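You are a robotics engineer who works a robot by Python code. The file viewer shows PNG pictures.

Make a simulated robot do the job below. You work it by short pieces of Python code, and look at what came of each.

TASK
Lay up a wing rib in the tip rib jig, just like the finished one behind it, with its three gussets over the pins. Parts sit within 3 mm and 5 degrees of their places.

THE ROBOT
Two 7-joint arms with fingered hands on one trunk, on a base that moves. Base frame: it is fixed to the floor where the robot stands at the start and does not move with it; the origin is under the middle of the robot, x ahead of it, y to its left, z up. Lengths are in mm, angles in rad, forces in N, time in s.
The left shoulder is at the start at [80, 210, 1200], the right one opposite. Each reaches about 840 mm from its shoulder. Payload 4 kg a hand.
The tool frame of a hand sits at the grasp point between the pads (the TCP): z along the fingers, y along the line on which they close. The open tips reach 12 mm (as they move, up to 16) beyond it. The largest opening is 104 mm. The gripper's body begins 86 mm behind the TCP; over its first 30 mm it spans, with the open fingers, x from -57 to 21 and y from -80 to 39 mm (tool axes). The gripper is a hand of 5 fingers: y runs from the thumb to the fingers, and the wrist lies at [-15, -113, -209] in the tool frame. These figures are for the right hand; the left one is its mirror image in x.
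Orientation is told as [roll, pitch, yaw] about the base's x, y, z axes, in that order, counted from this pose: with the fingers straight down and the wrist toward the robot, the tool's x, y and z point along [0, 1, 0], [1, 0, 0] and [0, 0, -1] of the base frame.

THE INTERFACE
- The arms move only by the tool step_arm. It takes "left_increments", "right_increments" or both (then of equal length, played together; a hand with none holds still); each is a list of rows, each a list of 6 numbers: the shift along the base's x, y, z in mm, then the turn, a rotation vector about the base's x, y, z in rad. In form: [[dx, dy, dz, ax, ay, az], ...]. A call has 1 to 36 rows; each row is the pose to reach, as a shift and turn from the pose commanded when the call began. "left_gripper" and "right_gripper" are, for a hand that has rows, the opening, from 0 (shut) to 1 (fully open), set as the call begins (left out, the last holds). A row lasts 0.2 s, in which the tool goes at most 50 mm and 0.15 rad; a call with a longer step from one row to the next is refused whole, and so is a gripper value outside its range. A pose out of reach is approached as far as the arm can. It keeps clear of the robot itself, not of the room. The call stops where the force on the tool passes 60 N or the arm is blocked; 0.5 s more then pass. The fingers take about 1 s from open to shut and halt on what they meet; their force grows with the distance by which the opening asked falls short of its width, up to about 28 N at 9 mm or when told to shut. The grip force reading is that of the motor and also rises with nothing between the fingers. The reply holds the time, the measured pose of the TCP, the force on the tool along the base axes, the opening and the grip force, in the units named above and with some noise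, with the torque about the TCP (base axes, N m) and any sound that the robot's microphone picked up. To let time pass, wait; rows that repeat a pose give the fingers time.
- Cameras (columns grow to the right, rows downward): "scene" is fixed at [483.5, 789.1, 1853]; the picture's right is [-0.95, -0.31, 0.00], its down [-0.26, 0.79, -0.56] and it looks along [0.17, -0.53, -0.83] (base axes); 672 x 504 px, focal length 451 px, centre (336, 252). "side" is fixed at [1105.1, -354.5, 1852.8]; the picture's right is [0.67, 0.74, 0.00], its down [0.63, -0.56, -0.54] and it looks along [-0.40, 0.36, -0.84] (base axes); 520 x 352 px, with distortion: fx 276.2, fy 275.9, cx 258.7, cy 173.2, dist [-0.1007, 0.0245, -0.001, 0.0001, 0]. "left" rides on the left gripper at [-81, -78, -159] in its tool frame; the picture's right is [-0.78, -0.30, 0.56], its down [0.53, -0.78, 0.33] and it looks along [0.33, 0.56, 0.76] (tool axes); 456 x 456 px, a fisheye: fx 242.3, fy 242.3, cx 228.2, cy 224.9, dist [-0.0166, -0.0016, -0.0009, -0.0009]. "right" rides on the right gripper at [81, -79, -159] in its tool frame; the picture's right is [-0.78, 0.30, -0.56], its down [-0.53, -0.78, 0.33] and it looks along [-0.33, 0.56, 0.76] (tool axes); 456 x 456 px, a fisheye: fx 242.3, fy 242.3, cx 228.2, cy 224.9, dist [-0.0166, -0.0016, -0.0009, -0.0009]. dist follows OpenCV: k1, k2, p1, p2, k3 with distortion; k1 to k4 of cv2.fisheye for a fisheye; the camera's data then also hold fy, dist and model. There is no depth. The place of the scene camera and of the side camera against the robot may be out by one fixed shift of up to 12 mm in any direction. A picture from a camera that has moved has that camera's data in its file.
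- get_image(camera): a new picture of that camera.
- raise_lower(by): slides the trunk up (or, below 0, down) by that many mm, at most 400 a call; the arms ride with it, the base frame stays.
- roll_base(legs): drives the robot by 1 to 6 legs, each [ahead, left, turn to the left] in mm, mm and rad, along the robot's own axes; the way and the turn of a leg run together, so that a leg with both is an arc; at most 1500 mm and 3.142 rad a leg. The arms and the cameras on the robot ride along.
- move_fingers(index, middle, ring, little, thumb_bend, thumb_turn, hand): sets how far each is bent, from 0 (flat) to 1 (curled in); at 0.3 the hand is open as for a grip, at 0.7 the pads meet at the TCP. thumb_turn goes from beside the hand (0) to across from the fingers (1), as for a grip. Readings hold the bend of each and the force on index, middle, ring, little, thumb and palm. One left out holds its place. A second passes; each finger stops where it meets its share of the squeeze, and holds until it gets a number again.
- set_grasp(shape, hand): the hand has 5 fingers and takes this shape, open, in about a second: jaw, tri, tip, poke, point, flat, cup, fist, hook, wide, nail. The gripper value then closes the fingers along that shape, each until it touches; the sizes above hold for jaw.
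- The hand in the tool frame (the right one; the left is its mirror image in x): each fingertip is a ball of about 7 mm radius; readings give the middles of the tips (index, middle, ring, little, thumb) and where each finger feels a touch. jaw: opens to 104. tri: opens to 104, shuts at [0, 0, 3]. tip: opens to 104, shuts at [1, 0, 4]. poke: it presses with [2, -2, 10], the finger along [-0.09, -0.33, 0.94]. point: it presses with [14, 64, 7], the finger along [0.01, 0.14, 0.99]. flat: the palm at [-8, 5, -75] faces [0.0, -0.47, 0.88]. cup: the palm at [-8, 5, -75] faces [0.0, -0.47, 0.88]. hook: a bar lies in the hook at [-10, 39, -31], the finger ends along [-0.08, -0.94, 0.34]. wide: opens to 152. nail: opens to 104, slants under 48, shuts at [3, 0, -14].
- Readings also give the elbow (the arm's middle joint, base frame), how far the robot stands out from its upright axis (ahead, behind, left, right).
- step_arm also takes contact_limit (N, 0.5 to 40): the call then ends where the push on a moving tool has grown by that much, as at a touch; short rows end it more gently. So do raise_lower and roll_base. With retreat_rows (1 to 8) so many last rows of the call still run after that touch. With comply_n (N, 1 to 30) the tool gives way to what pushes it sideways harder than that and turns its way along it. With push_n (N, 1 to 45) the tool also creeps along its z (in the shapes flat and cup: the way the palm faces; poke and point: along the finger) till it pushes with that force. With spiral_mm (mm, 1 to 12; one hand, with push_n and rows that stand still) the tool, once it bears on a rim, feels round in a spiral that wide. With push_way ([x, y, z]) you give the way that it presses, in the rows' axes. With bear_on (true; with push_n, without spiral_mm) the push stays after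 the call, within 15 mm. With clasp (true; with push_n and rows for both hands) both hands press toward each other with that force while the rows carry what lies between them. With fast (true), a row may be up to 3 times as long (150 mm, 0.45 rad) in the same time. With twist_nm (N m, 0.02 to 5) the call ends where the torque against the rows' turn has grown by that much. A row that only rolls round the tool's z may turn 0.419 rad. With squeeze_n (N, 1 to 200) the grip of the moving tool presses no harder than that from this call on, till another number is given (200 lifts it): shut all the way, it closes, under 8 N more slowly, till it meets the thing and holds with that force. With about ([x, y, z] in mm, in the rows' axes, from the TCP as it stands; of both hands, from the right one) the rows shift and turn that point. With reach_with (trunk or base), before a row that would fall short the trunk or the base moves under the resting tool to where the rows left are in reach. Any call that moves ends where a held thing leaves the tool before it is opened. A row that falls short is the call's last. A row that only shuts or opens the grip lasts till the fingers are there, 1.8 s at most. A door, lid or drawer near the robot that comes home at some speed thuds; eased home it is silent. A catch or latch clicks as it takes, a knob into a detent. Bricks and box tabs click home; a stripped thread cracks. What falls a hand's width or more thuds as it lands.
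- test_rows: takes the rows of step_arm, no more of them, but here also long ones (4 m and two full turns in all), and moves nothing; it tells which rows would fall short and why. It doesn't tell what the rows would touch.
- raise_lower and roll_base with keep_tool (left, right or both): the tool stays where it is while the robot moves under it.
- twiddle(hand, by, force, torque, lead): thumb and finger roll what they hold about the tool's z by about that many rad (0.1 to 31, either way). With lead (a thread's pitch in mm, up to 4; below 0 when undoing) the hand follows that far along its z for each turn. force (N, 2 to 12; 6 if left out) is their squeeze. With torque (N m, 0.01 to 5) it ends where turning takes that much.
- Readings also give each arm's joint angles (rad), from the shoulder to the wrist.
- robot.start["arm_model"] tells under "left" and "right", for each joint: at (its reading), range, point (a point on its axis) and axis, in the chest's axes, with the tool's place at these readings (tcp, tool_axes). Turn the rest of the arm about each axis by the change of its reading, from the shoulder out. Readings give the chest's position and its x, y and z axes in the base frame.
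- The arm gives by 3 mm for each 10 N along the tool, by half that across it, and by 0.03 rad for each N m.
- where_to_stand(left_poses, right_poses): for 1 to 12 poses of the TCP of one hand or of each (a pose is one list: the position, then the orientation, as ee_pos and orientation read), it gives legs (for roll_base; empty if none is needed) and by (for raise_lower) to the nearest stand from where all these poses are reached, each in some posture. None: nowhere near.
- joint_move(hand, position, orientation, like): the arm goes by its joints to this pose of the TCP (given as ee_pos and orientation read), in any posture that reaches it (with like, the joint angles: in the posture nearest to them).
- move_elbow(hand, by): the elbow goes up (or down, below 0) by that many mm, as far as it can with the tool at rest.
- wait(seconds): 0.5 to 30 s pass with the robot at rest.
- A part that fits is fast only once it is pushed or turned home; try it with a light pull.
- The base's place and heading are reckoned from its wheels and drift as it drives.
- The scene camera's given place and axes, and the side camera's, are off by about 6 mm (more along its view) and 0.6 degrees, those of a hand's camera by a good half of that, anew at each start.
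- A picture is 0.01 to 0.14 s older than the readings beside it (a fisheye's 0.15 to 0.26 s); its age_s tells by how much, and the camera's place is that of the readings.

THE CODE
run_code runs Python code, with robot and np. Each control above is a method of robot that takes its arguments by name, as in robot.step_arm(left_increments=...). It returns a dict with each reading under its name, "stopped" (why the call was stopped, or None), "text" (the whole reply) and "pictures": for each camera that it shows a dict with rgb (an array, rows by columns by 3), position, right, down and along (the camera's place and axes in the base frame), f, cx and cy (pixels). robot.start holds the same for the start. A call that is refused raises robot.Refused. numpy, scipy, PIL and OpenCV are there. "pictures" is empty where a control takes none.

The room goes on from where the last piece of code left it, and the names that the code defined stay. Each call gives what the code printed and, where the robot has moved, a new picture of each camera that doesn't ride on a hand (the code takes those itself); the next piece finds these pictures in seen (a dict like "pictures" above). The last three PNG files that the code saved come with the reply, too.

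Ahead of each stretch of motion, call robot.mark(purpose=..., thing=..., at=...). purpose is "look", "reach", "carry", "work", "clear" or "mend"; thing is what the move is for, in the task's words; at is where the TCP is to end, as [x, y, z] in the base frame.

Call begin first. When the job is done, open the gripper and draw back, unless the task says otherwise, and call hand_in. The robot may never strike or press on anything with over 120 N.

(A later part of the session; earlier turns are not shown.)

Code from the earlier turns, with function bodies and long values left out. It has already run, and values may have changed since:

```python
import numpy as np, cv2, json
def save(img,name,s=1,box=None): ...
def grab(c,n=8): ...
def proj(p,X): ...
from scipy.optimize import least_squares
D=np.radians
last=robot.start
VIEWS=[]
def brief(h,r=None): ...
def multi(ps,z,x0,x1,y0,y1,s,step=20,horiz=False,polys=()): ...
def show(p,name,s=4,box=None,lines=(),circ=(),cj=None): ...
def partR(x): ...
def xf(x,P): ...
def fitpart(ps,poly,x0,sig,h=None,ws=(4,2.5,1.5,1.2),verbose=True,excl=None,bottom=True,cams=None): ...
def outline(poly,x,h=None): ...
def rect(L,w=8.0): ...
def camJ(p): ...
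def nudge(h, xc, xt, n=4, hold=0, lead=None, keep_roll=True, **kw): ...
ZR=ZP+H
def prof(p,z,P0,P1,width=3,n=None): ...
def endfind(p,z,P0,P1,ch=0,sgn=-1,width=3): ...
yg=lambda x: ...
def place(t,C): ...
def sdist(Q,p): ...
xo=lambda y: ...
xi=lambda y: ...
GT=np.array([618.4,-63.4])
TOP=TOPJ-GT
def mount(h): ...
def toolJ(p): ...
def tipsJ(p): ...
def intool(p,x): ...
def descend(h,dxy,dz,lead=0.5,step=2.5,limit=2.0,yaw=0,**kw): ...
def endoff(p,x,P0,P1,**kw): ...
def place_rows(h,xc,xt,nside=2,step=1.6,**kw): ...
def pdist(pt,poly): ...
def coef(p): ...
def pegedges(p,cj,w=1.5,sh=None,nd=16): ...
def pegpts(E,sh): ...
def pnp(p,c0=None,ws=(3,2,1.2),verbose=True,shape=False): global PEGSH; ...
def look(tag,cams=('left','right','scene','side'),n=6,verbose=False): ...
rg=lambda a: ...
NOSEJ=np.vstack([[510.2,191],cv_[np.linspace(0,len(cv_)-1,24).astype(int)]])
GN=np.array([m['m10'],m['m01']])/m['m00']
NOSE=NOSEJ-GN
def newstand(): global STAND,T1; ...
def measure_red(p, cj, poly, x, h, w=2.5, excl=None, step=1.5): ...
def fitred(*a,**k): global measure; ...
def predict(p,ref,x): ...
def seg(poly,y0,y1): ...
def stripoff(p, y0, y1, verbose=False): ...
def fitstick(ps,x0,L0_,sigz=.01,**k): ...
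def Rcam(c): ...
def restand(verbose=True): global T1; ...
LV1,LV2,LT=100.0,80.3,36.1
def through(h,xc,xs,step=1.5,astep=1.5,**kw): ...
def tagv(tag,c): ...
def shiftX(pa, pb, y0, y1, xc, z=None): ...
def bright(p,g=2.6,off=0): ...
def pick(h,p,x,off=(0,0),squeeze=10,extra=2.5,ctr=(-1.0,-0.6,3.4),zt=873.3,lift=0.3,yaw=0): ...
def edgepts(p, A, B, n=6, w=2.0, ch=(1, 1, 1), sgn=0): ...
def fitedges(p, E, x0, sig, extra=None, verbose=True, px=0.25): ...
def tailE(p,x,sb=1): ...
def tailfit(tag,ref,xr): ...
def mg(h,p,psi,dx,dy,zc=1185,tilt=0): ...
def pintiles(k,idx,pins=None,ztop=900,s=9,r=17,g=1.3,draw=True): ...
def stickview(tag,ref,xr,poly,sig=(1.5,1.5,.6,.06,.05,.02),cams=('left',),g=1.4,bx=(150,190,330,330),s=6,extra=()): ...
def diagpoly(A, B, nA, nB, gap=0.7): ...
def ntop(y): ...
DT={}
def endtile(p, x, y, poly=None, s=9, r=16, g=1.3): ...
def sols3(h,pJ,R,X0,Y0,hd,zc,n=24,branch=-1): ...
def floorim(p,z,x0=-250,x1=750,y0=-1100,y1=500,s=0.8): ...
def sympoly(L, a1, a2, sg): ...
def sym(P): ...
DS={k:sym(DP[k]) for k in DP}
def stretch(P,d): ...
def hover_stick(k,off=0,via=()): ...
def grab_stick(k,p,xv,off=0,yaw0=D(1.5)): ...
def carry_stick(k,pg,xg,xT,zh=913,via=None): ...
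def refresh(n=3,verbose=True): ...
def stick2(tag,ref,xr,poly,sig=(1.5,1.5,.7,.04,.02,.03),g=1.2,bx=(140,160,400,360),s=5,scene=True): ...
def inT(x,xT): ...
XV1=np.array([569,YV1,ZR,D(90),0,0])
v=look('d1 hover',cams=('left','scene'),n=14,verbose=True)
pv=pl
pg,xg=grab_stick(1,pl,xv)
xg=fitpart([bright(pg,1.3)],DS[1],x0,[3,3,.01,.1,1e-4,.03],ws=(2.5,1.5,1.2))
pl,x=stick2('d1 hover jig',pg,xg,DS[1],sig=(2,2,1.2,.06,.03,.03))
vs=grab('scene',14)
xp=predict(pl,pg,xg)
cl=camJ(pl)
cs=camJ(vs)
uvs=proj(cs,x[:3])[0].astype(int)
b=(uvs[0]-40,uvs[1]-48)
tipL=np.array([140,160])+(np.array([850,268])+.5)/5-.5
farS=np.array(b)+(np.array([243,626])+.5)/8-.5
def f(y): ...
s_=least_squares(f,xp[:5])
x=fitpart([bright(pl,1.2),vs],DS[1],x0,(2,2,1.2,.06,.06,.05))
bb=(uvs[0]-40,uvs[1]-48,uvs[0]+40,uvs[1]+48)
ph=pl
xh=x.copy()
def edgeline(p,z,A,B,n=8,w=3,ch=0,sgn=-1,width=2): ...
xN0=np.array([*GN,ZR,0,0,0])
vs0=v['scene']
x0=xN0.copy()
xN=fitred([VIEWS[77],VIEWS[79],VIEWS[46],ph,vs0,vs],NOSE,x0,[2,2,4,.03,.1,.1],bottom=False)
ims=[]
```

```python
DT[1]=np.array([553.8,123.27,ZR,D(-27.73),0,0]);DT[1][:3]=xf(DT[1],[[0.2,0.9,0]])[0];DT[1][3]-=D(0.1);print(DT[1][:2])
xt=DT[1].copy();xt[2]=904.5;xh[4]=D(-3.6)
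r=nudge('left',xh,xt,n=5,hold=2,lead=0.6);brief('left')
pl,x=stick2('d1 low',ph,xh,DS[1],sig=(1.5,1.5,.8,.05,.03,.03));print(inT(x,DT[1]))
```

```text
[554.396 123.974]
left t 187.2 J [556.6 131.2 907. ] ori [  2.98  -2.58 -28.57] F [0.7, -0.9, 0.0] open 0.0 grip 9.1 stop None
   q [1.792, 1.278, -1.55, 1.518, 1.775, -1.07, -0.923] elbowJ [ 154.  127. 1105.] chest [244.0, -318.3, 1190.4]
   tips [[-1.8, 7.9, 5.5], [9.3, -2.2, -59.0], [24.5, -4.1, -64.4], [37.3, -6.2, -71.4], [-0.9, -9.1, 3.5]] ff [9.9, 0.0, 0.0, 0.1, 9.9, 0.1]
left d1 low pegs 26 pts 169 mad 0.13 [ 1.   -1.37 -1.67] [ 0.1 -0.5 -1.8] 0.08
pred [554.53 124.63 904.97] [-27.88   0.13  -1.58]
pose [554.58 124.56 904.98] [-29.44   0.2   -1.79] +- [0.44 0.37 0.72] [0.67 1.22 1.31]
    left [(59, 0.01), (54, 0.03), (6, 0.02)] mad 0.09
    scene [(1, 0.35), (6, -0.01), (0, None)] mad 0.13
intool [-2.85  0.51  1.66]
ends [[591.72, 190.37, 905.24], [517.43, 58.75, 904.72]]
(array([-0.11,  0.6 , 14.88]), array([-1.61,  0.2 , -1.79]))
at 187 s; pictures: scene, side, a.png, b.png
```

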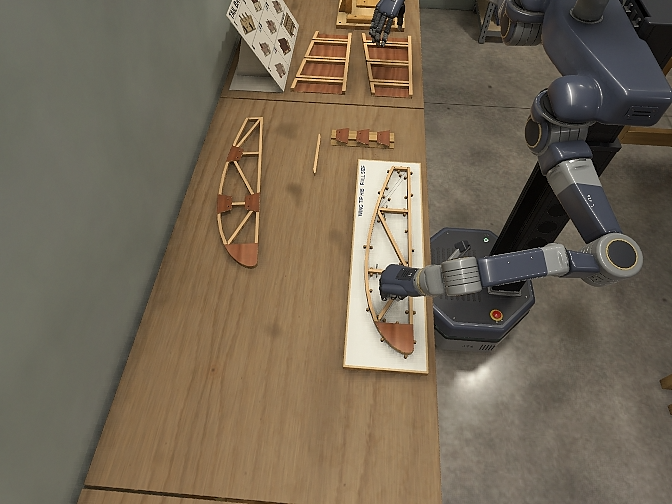

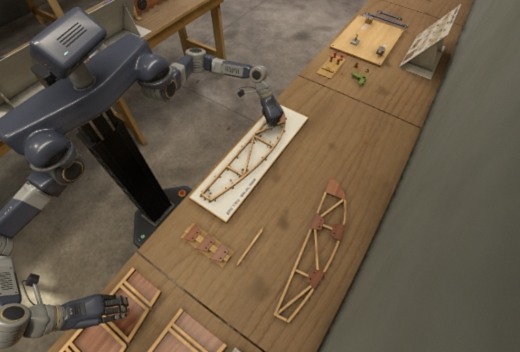

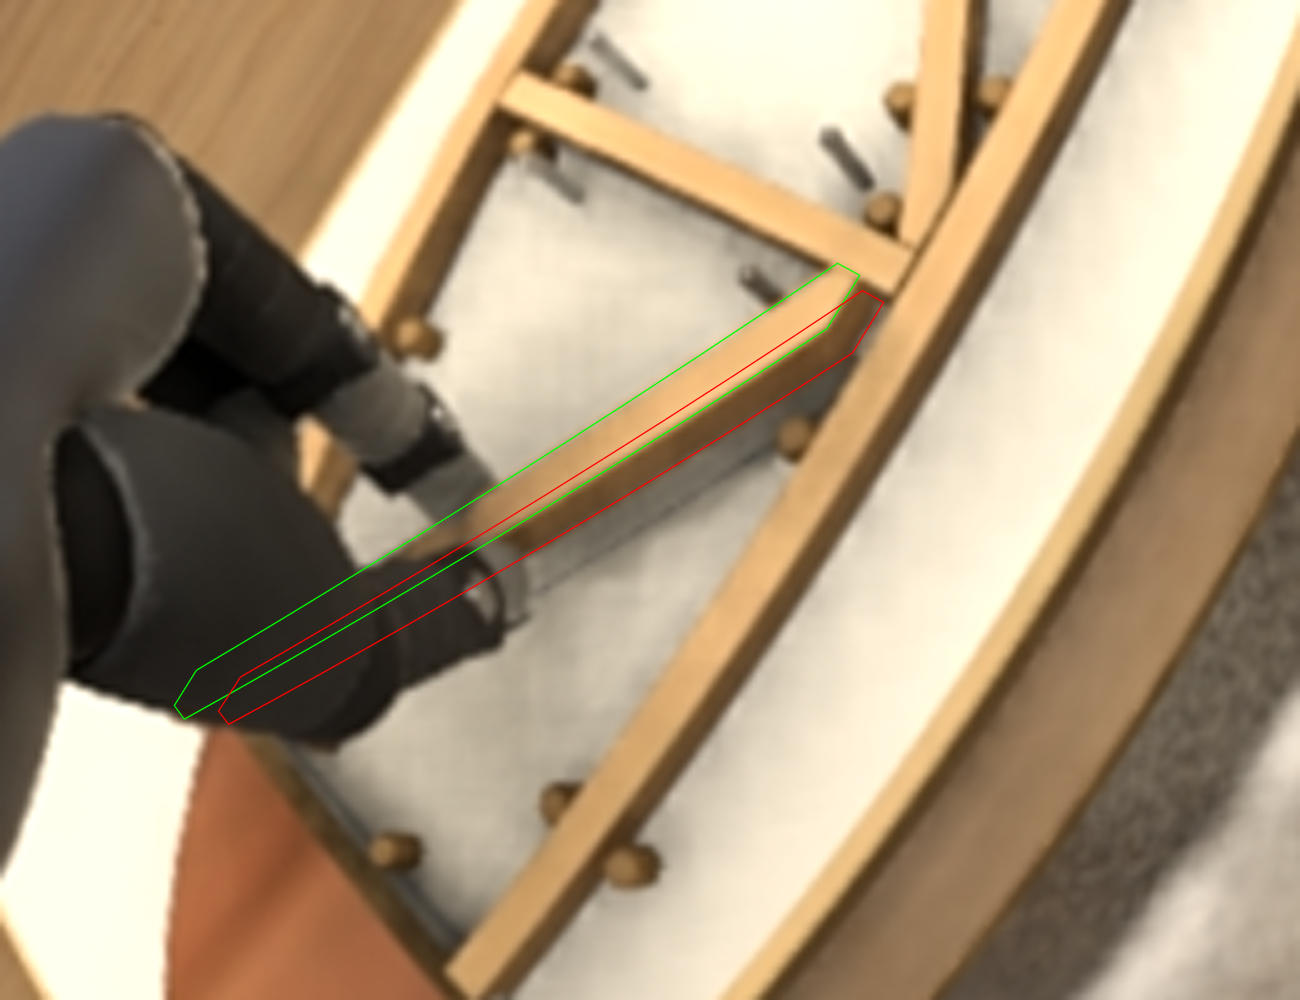

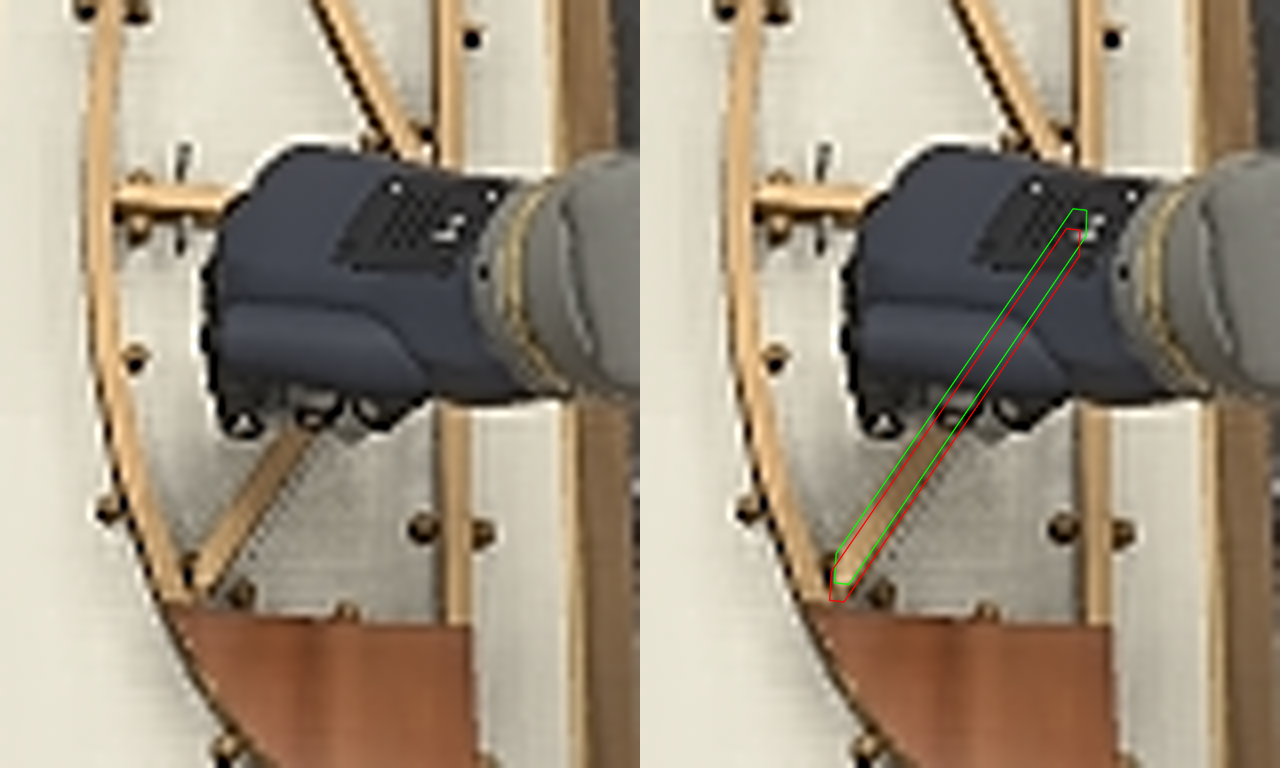

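```python
xh=x.copy();ph=pl
xt=DT[1].copy();xt[:3]=xf(DT[1],[[0.0,0.15,-1.3]])[0];xt[4]=xh[4];xt[5]=xh[5]
r=place_rows('left',xh,xt,nside=2,step=2.0,contact_limit=2.0);brief('left')
pl,x=stick2('d1 down',ph,xh,DS[1],sig=(1.5,1.5,.8,.05,.04,.03));print(inT(x,DT[1]))
```

```text
left t 189.6 J [555.8 129.4 897.7] ori [  3.04  -2.58 -27.2 ] F [0.0, 0.2, 2.2] open 0.0 grip 9.1 stop stopped in row 9 (left hand): the force on the tool changed by as much as was asked; the commanded pose now lies on the row's line, as far along as the tool got
   q [1.799, 1.271, -1.581, 1.522, 1.761, -1.031, -0.908] elbowJ [ 154.  126. 1104.] chest [243.7, -319.3, 1191.3]
   tips [[-2.7, 7.7, 4.9], [9.3, -2.2, -59.0], [24.5, -4.1, -64.4], [37.3, -6.2, -71.4], [-0.9, -9.1, 3.5]] ff [10.2, 0.0, 0.0, 0.1, 10.3, 0.0]
left d1 down pegs 28 pts 162 mad 0.17 [ 1.43 -1.72 -1.01] [-3.   0.3 -1.6] 0.08
pred [554.43 124.24 895.94] [-28.06   0.28  -1.7 ]
pose [554.58 124.42 896.08] [-28.69   2.41  -1.88] +- [0.47 0.44 0.73] [0.81 1.52 1.24]
    left [(55, -0.01), (54, 0.02), (11, -0.23)] mad 0.11
    scene [(1, -0.41), (7, 0.21), (1, -0.01)] mad 0.35
intool [-2.62  0.57  1.54]
ends [[590.82, 190.65, 899.25], [518.34, 58.19, 892.91]]
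(array([-0.04,  0.48,  5.98]), array([-0.86,  2.41, -1.88]))
at 190 s; pictures: scene, side, a.png, b.png
```

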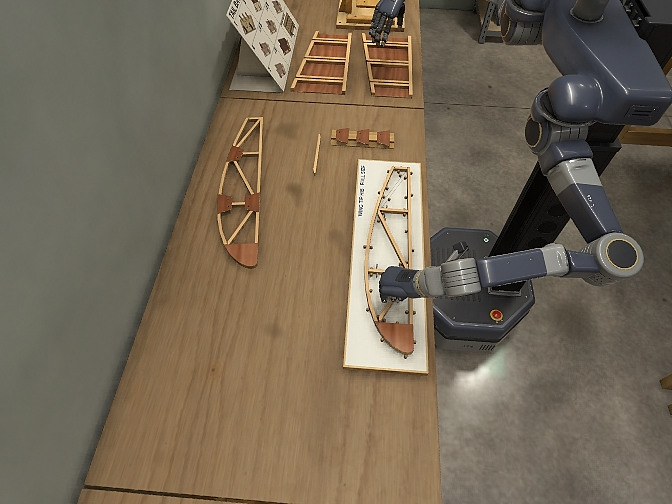

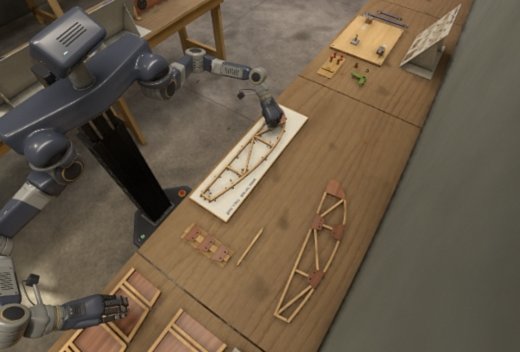

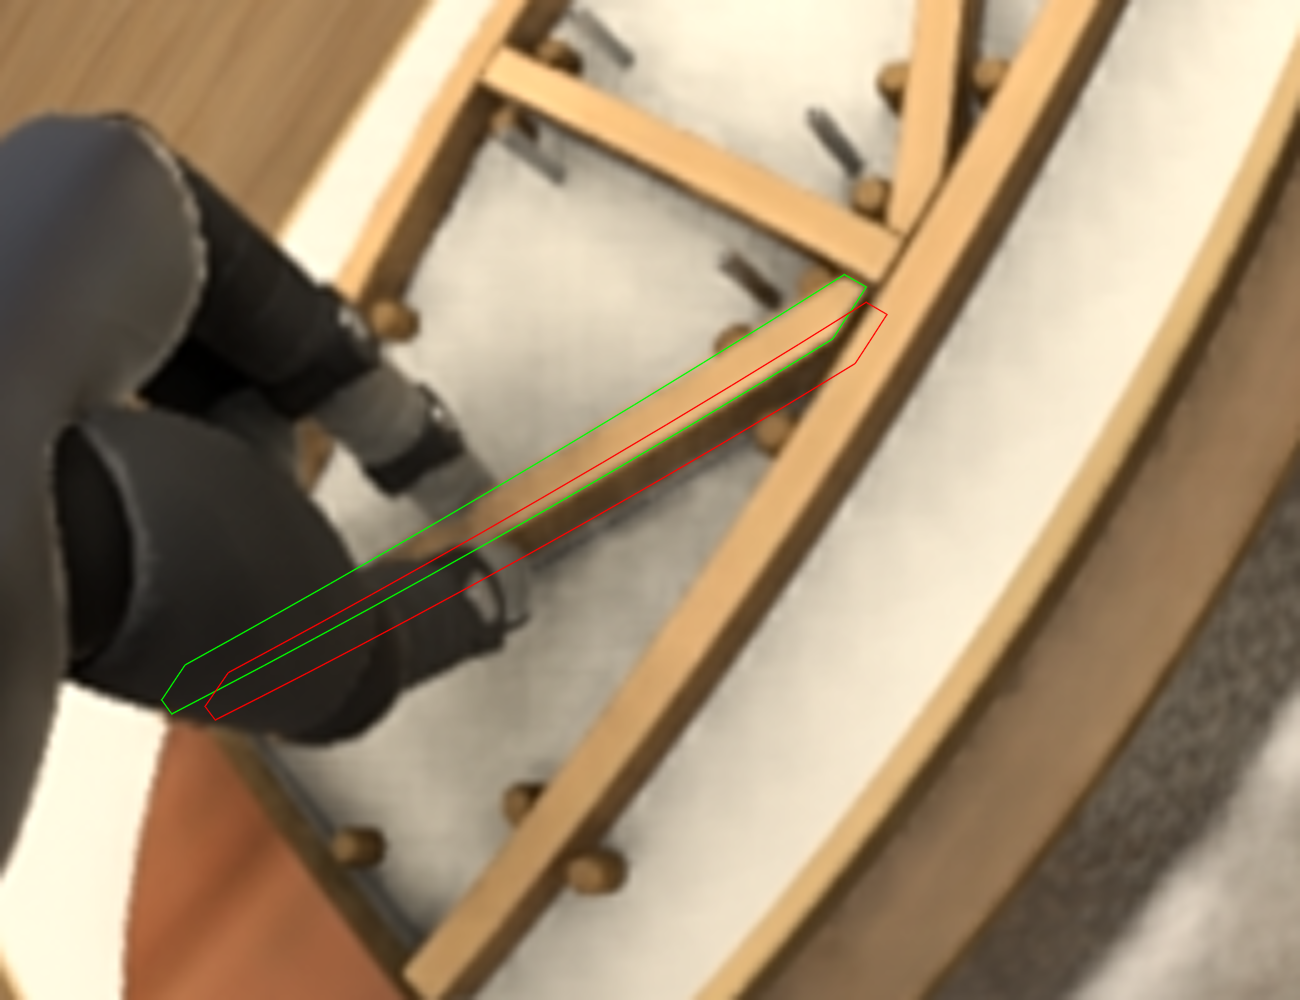

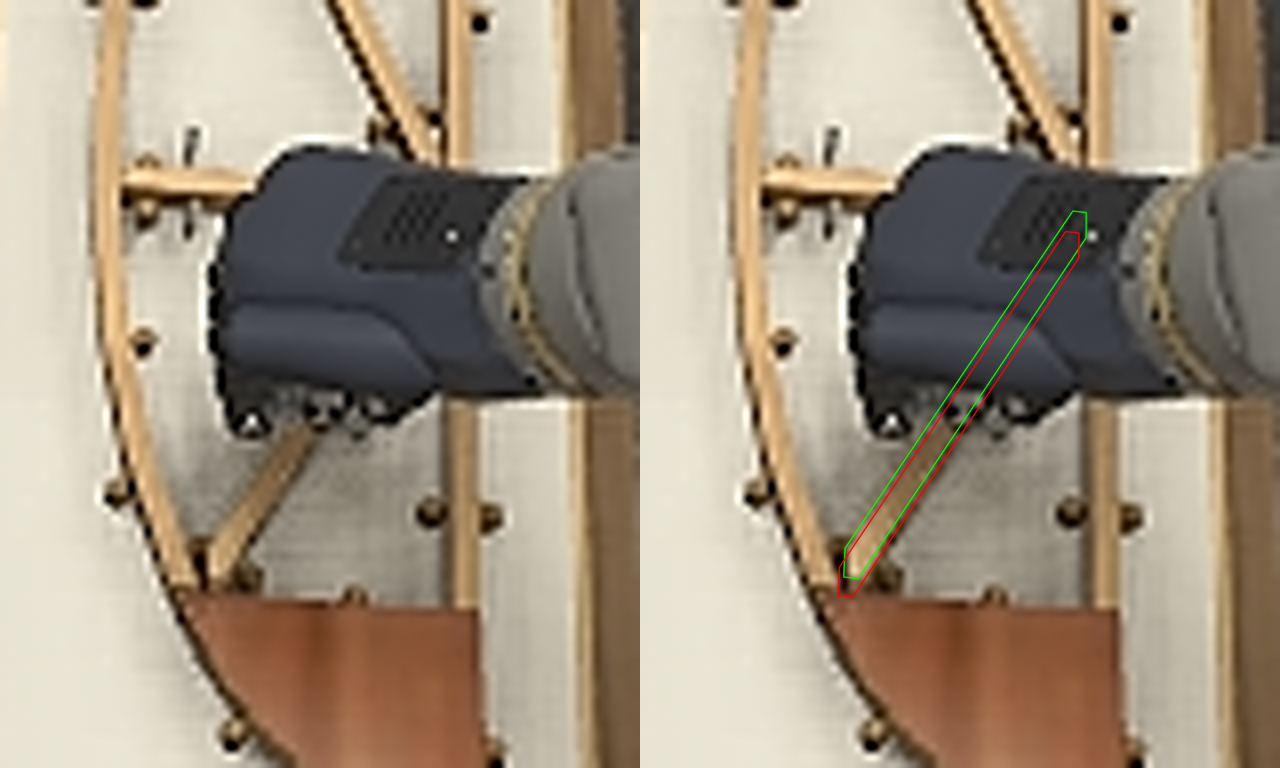

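```python
vs=grab('scene',20)
x0=x.copy();x0[4]=D(4.55);x0[2]=896.1;x0[3]-=D(0.8)
x1=fitpart([bright(pl,1.2)],DS[1],x0,(1.5,1.5,.01,.05,1e-4,.03));print(xf(x1,np.c_[DS[1],np.full(6,-12)]).round(1))
x2=fitpart([bright(pl,1.2),vs],DS[1],x0,(1.5,1.5,1,.05,.08,.03));print(xf(x2,np.c_[DS[1],np.full(6,-12)]).round(1))
uv=proj(camJ(vs),[585,185,895])[0].astype(int);bb=(uv[0]-14,uv[1]-22,uv[0]+22,uv[1]+12)
tp=outline(TOP,np.array([*GT,ZR,0,0,0]))[:1]
save(np.hstack([show(vs,None,16,box=bb),show(vs,None,16,box=bb,lines=outline(DS[1],x1)+tp+outline(NOSE,xN)[:1]),show(vs,None,16,box=bb,lines=outline(DS[1],x2)+tp)]),'a.png')
sdv=grab('side',20);uv=proj(camJ(sdv),[585,185,895])[0].astype(int);bb=(uv[0]-20,uv[1]-20,uv[0]+20,uv[1]+20)
save(np.hstack([show(sdv,None,14,box=bb),show(sdv,None,14,box=bb,lines=outline(DS[1],x1))]),'b.png')
print([ (y,round(float(xi(y)),1)) for y in (180,185,188,190)])
```

```text
pose [554.73 124.61 896.1 ] [-27.61   4.55  -2.07] +- [0.26 0.35 0.01] [0.23 0.01 1.21]
    left [(55, 0.01), (54, 0.03), (14, -0.05)] mad 0.1
[[525.1  58.4 878.4]
 [590.2 182.9 889.6]
 [590.2 192.1 890.1]
 [586.  192.1 889.8]
 [520.9  67.6 878.7]
 [520.9  58.4 878.2]]
pose [554.69 124.63 896.16] [-27.8    4.15  -2.03] +- [0.5  0.38 0.86] [0.78 1.5  1.22]
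    left [(55, 0.01), (54, 0.02), (14, -0.09)] mad 0.1
    scene [(1, -0.14), (6, 0.05), (1, 0.29)] mad 0.11
[[524.8  58.4 879. ]
 [590.4 182.8 889.2]
 [590.4 192.  889.7]
 [586.2 192.  889.4]
 [520.6  67.6 879.2]
 [520.6  58.4 878.7]]
[(180, 594.3), (185, 592.1), (188, 590.8), (190, 589.9)]
at 190 s; pictures: a.png, b.png
```

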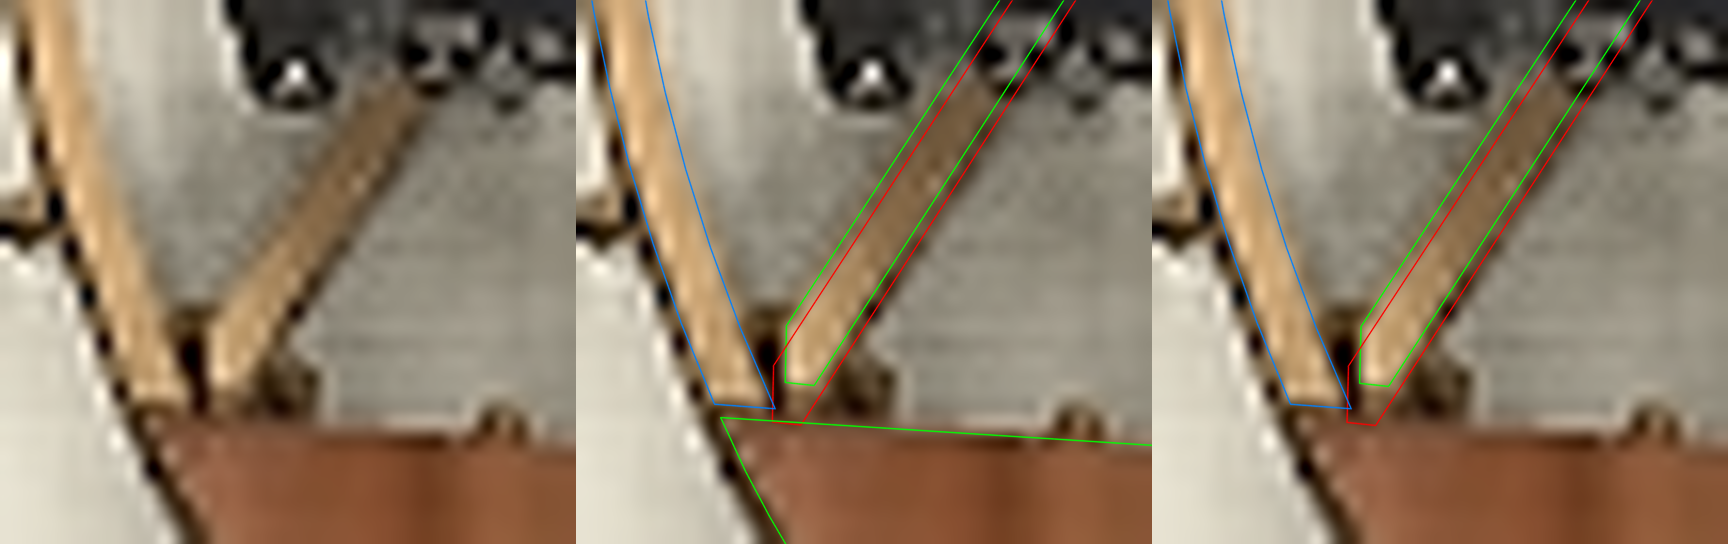

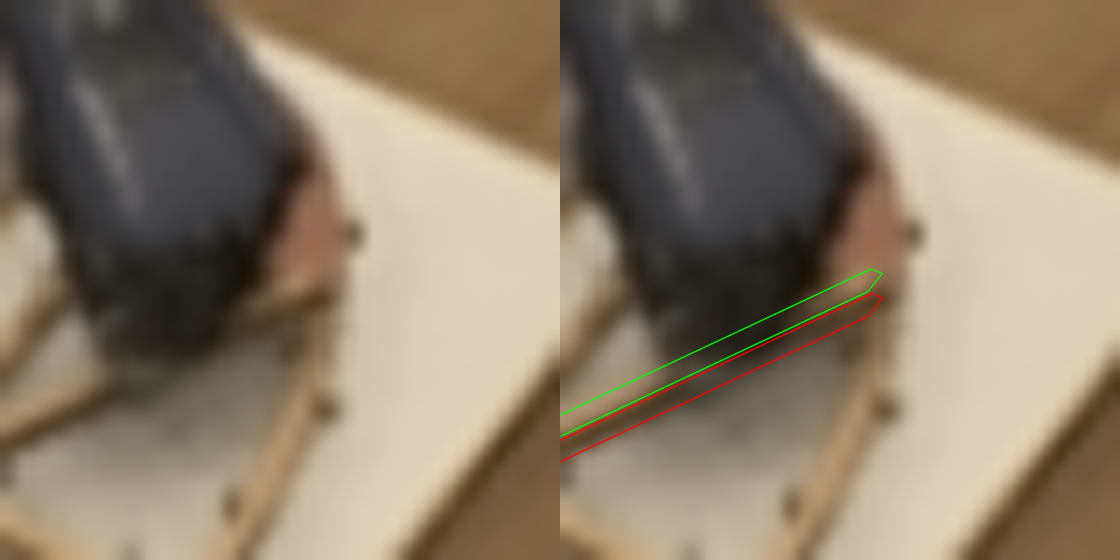

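```python
xh=(x1+x2)/2;ph=pl
xa=xh.copy();xa[:3]+=partR(DT[1])@np.array([-0.25,-1.6,0.2])
xb=xa.copy();xb[2]=ZR-1.3;xb[4]=D(1.0);xb[:2]+=(partR(DT[1])@np.array([0.1,0.5,0]))[:2]
r=through('left',xh,[xa,xb],step=1.0,contact_limit=4.0);brief('left')
xr=xh.copy()
pl,x=stick2('d1 down2',ph,xr,DS[1],sig=(1.5,1.5,.8,.05,.05,.03));print(inT(x,DT[1]))
```

```text
left t 191.4 J [556.6 129.3 898.6] ori [  1.78  -2.46 -27.14] F [-0.2, -1.0, 0.4] open 0.0 grip 9.1 stop stopped in row 7 (left hand): the force on the tool changed by as much as was asked; the commanded pose now lies on the row's line, as far along as the tool got
   q [1.792, 1.269, -1.576, 1.506, 1.775, -1.049, -0.909] elbowJ [ 158.  127. 1100.] chest [243.8, -319.3, 1191.3]
   tips [[-2.7, 7.7, 4.9], [9.3, -2.2, -59.0], [24.5, -4.1, -64.4], [37.3, -6.2, -71.4], [-0.9, -9.1, 3.5]] ff [10.5, 0.0, 0.0, 0.0, 10.2, 0.0]
left d1 down2 pegs 30 pts 177 mad 0.15 [ 2.02 -1.99 -1.06] [ 0.5  0.6 -0.6] 0.1
pred [554.48 124.   895.9 ] [-27.74   3.14  -2.09]
pose [554.63 124.03 895.97] [-28.28   4.14  -2.3 ] +- [0.43 0.37 0.72] [0.74 1.42 1.28]
    left [(55, 0.03), (54, 0.02), (10, 0.01)] mad 0.09
    scene [(0, None), (6, -0.06), (1, -0.39)] mad 0.13
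intool [-2.29  0.71  1.46]
ends [[590.34, 190.4, 901.42], [518.92, 57.66, 890.52]]
(array([0.18, 0.16, 5.87]), array([-0.45,  4.14, -2.3 ]))
at 191 s; pictures: scene, side, a.png, b.png
```

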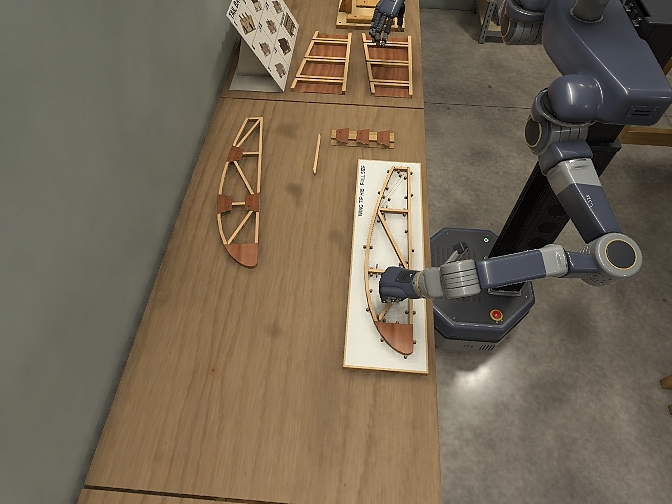

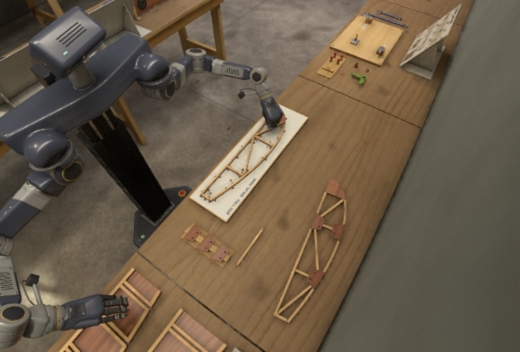

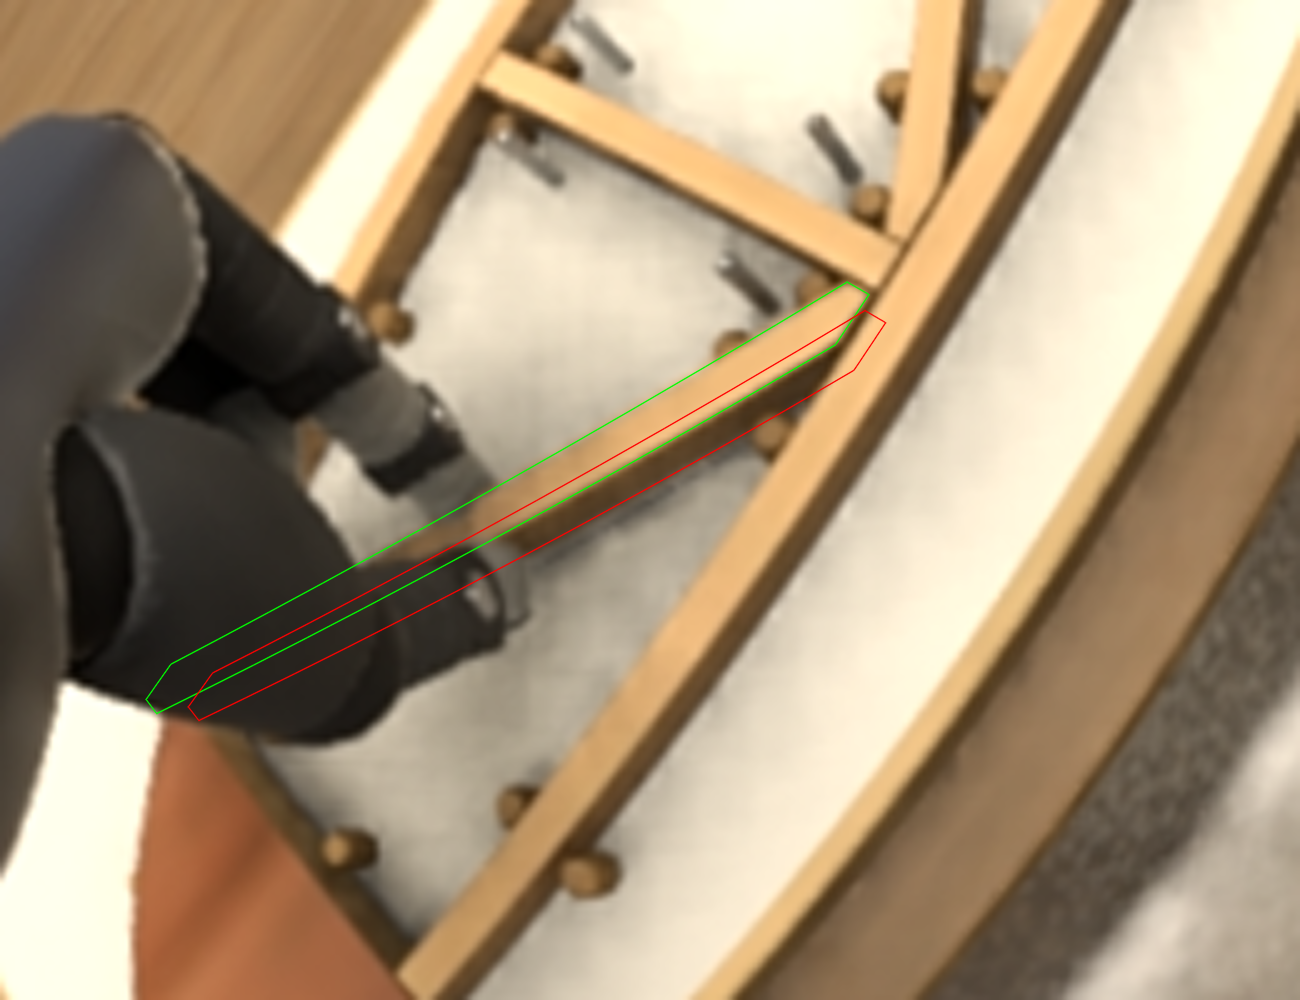

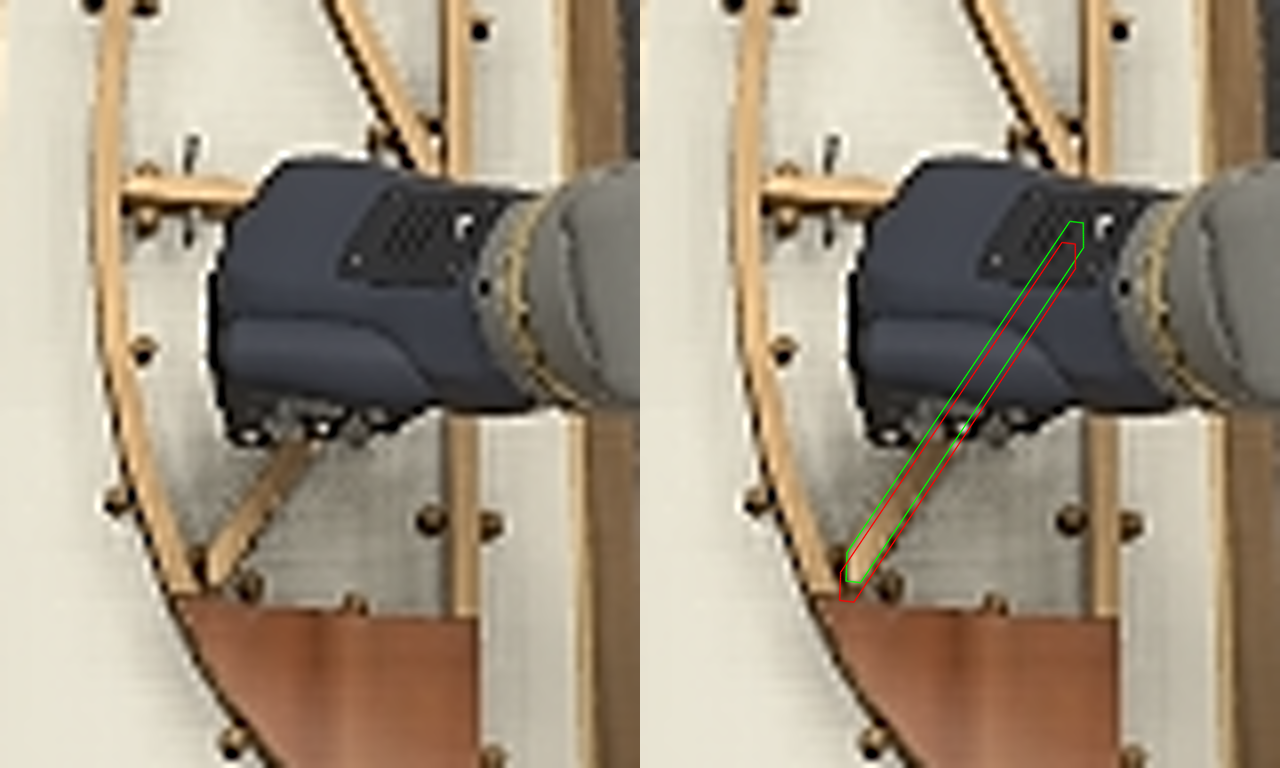

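```python
vs=grab('scene',20)
xN=fitred([pl,vs],NOSE,xN0,[2,2,4,.03,.1,.1],bottom=False);print(xf(xN,np.c_[NOSE[[0,1,len(NOSE)//2,-1]],np.zeros(4)]))
print('nose',edgeline(pl,ZR,(522,191),(575,191),6,ch=0,sgn=1).tolist())
print('V1 +Y side',edgeline(pl,ZR,(519.5,55.55),(523,55.55),3,w=2,ch=0,sgn=-1,width=1).tolist())
print('D1 tip',edgeline(pl,ZR,(519.8,57.5),(522,57.5),3,w=2,ch=0,sgn=1,width=1).tolist())
x0=x.copy();x0[4]=D(4.55);x0[2]=896.1
x1=fitpart([bright(pl,1.2)],DS[1],x0,(1.5,1.5,.01,.05,1e-4,.03));print(xf(x1,np.c_[DS[1],np.full(6,-12)]).round(1))
save(multi([pl],ZR,505,545,35,90,20,step=5,polys=[xf(x1,np.c_[DS[1],np.zeros(6)]),xf(XV1,np.c_[rect(LV1),np.zeros(4)])]),'a.png')
save(multi([pl,vs],ZR,500,610,160,275,7,step=10,horiz=True,polys=[np.c_[NOSEJ[:,:2],np.zeros(len(NOSEJ))]]),'b.png')
```

```text
pose [544.94 220.95 889.58] [ 0.43 -0.15  0.79] +- [0.26 0.32 0.4 ] [0.41 0.37 0.38]
    left [(60, -0.01), (77, -0.03), (0, None)] mad 0.14
    scene [(35, -0.01), (1, 0.87), (0, None)] mad 0.14
[[510.35  190.883 890.141]
 [598.508 191.601 888.923]
 [563.74  243.068 889.266]
 [509.891 253.939 889.98 ]]
nose [[522.0, 191.3, 30.8], [532.6, 191.2, 26.2], [543.2, 191.2, 26.5], [553.8, 191.2, 15.1], [564.4, 191.0, 13.0], [575.0, 191.2, 11.2]]
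V1 +Y side [[519.5, 56.05, 70.4], [521.25, 56.05, 75.8], [523.0, 56.05, 73.2]]
D1 tip [[519.8, 57.6, 44.2], [520.9, 57.5, 60.2], [522.0, 57.4, 67.7]]
pose [554.59 124.07 896.1 ] [-28.08   4.55  -2.43] +- [0.26 0.34 0.01] [0.22 0.01 1.27]
    left [(56, 0.03), (54, 0.02), (10, 0.06)] mad 0.08
[[524.5  58.  878.5]
 [590.6 182.1 889.7]
 [590.7 191.3 890.1]
 [586.5 191.3 889.8]
 [520.3  67.3 878.6]
 [520.3  58.1 878.2]]
at 191 s; pictures: a.png, b.png
```

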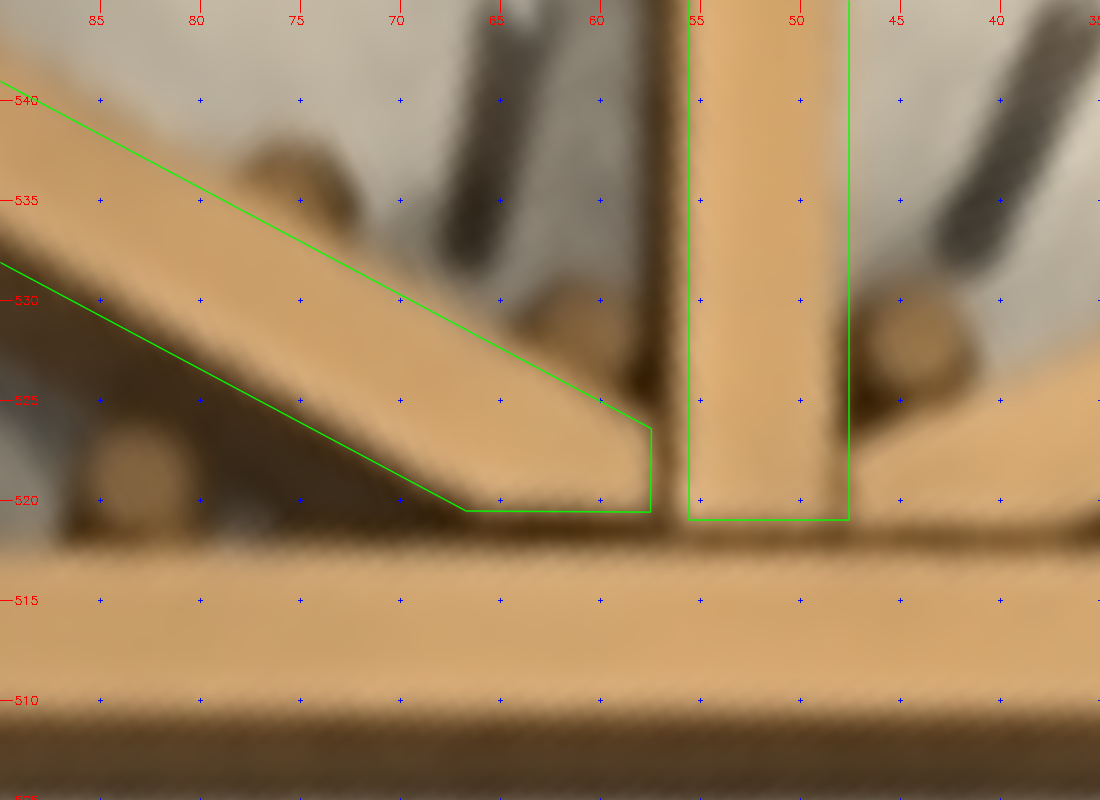

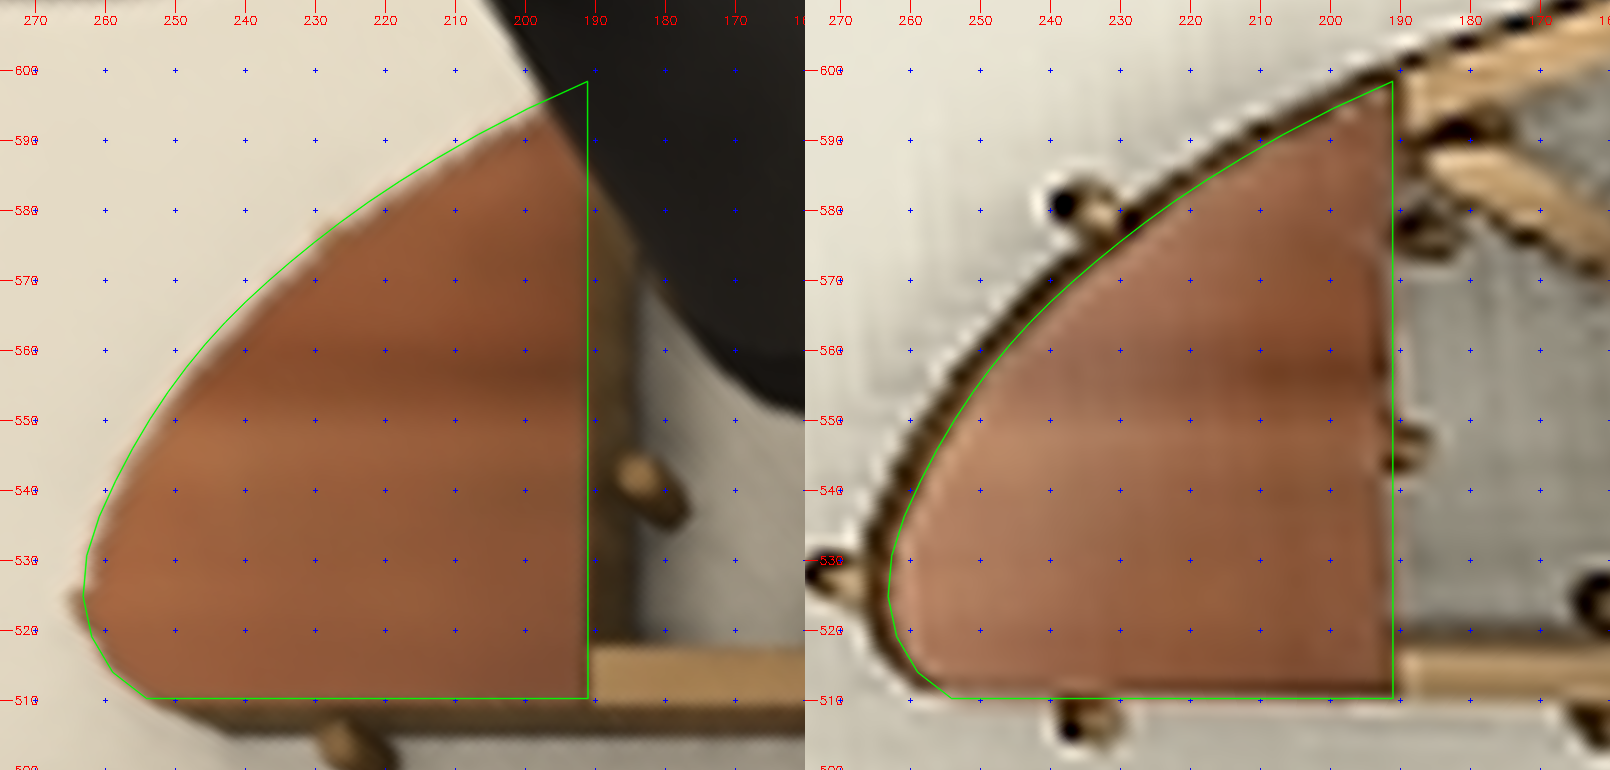

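```python
xh=x1.copy();ph=pl
xa=xh.copy();xa[:3]+=[-1.6,-1.6,1.0];xa[3]+=D(0.3)
xa2=xa.copy();xa2[2]-=0.6
xb=xa.copy();xb[2]=ZR-1.3;xb[4]=D(1.5);xb[:2]+=[0.3,0.3]
r=through('left',xh,[xa,xa2,xb],step=1.3,contact_limit=4.0);brief('left')
pl,x=stick2('d1 down3',ph,xh,DS[1],sig=(1.5,1.5,.8,.05,.05,.03));print(inT(x,DT[1]))
```

```text
left t 193.9 J [554.4 128.4 891.1] ori [ -1.32  -2.06 -26.45] F [0.3, -0.1, 1.7] open 0.0 grip 9.3 stop stopped in row 9 (left hand): the force on the tool changed by as much as was asked; the commanded pose now lies on the row's line, as far along as the tool got
   q [1.772, 1.258, -1.573, 1.464, 1.796, -1.084, -0.902] elbowJ [ 161.  128. 1099.] chest [243.8, -319.2, 1191.3]
   tips [[-2.7, 7.7, 4.9], [9.3, -2.2, -59.0], [24.5, -4.1, -64.4], [37.3, -6.2, -71.4], [-0.9, -9.1, 3.5]] ff [10.4, 0.1, 0.1, 0.1, 10.4, 0.0]
left d1 down3 pegs 30 pts 192 mad 0.15 [ 2.19 -2.64 -0.68] [-1.   0.4 -3.7] 0.1
pred [553.24 122.01 890.27] [-27.53   1.39  -2.04]
pose [553.47 122.96 890.34] [-27.96   0.06  -1.38] +- [0.41 0.4  0.73] [0.73 1.45 1.16]
    left [(55, 0.1), (53, 0.02), (21, 0.33)] mad 0.16
    scene [(3, -0.07), (6, -0.12), (1, 0.71)] mad 0.12
intool [-1.32  0.46  1.23]
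ends [[588.89, 189.71, 890.41], [518.04, 56.21, 890.26]]
(array([-0.35, -1.33,  0.24]), array([-0.13,  0.06, -1.38]))
at 194 s; pictures: scene, side, a.png, b.png
```

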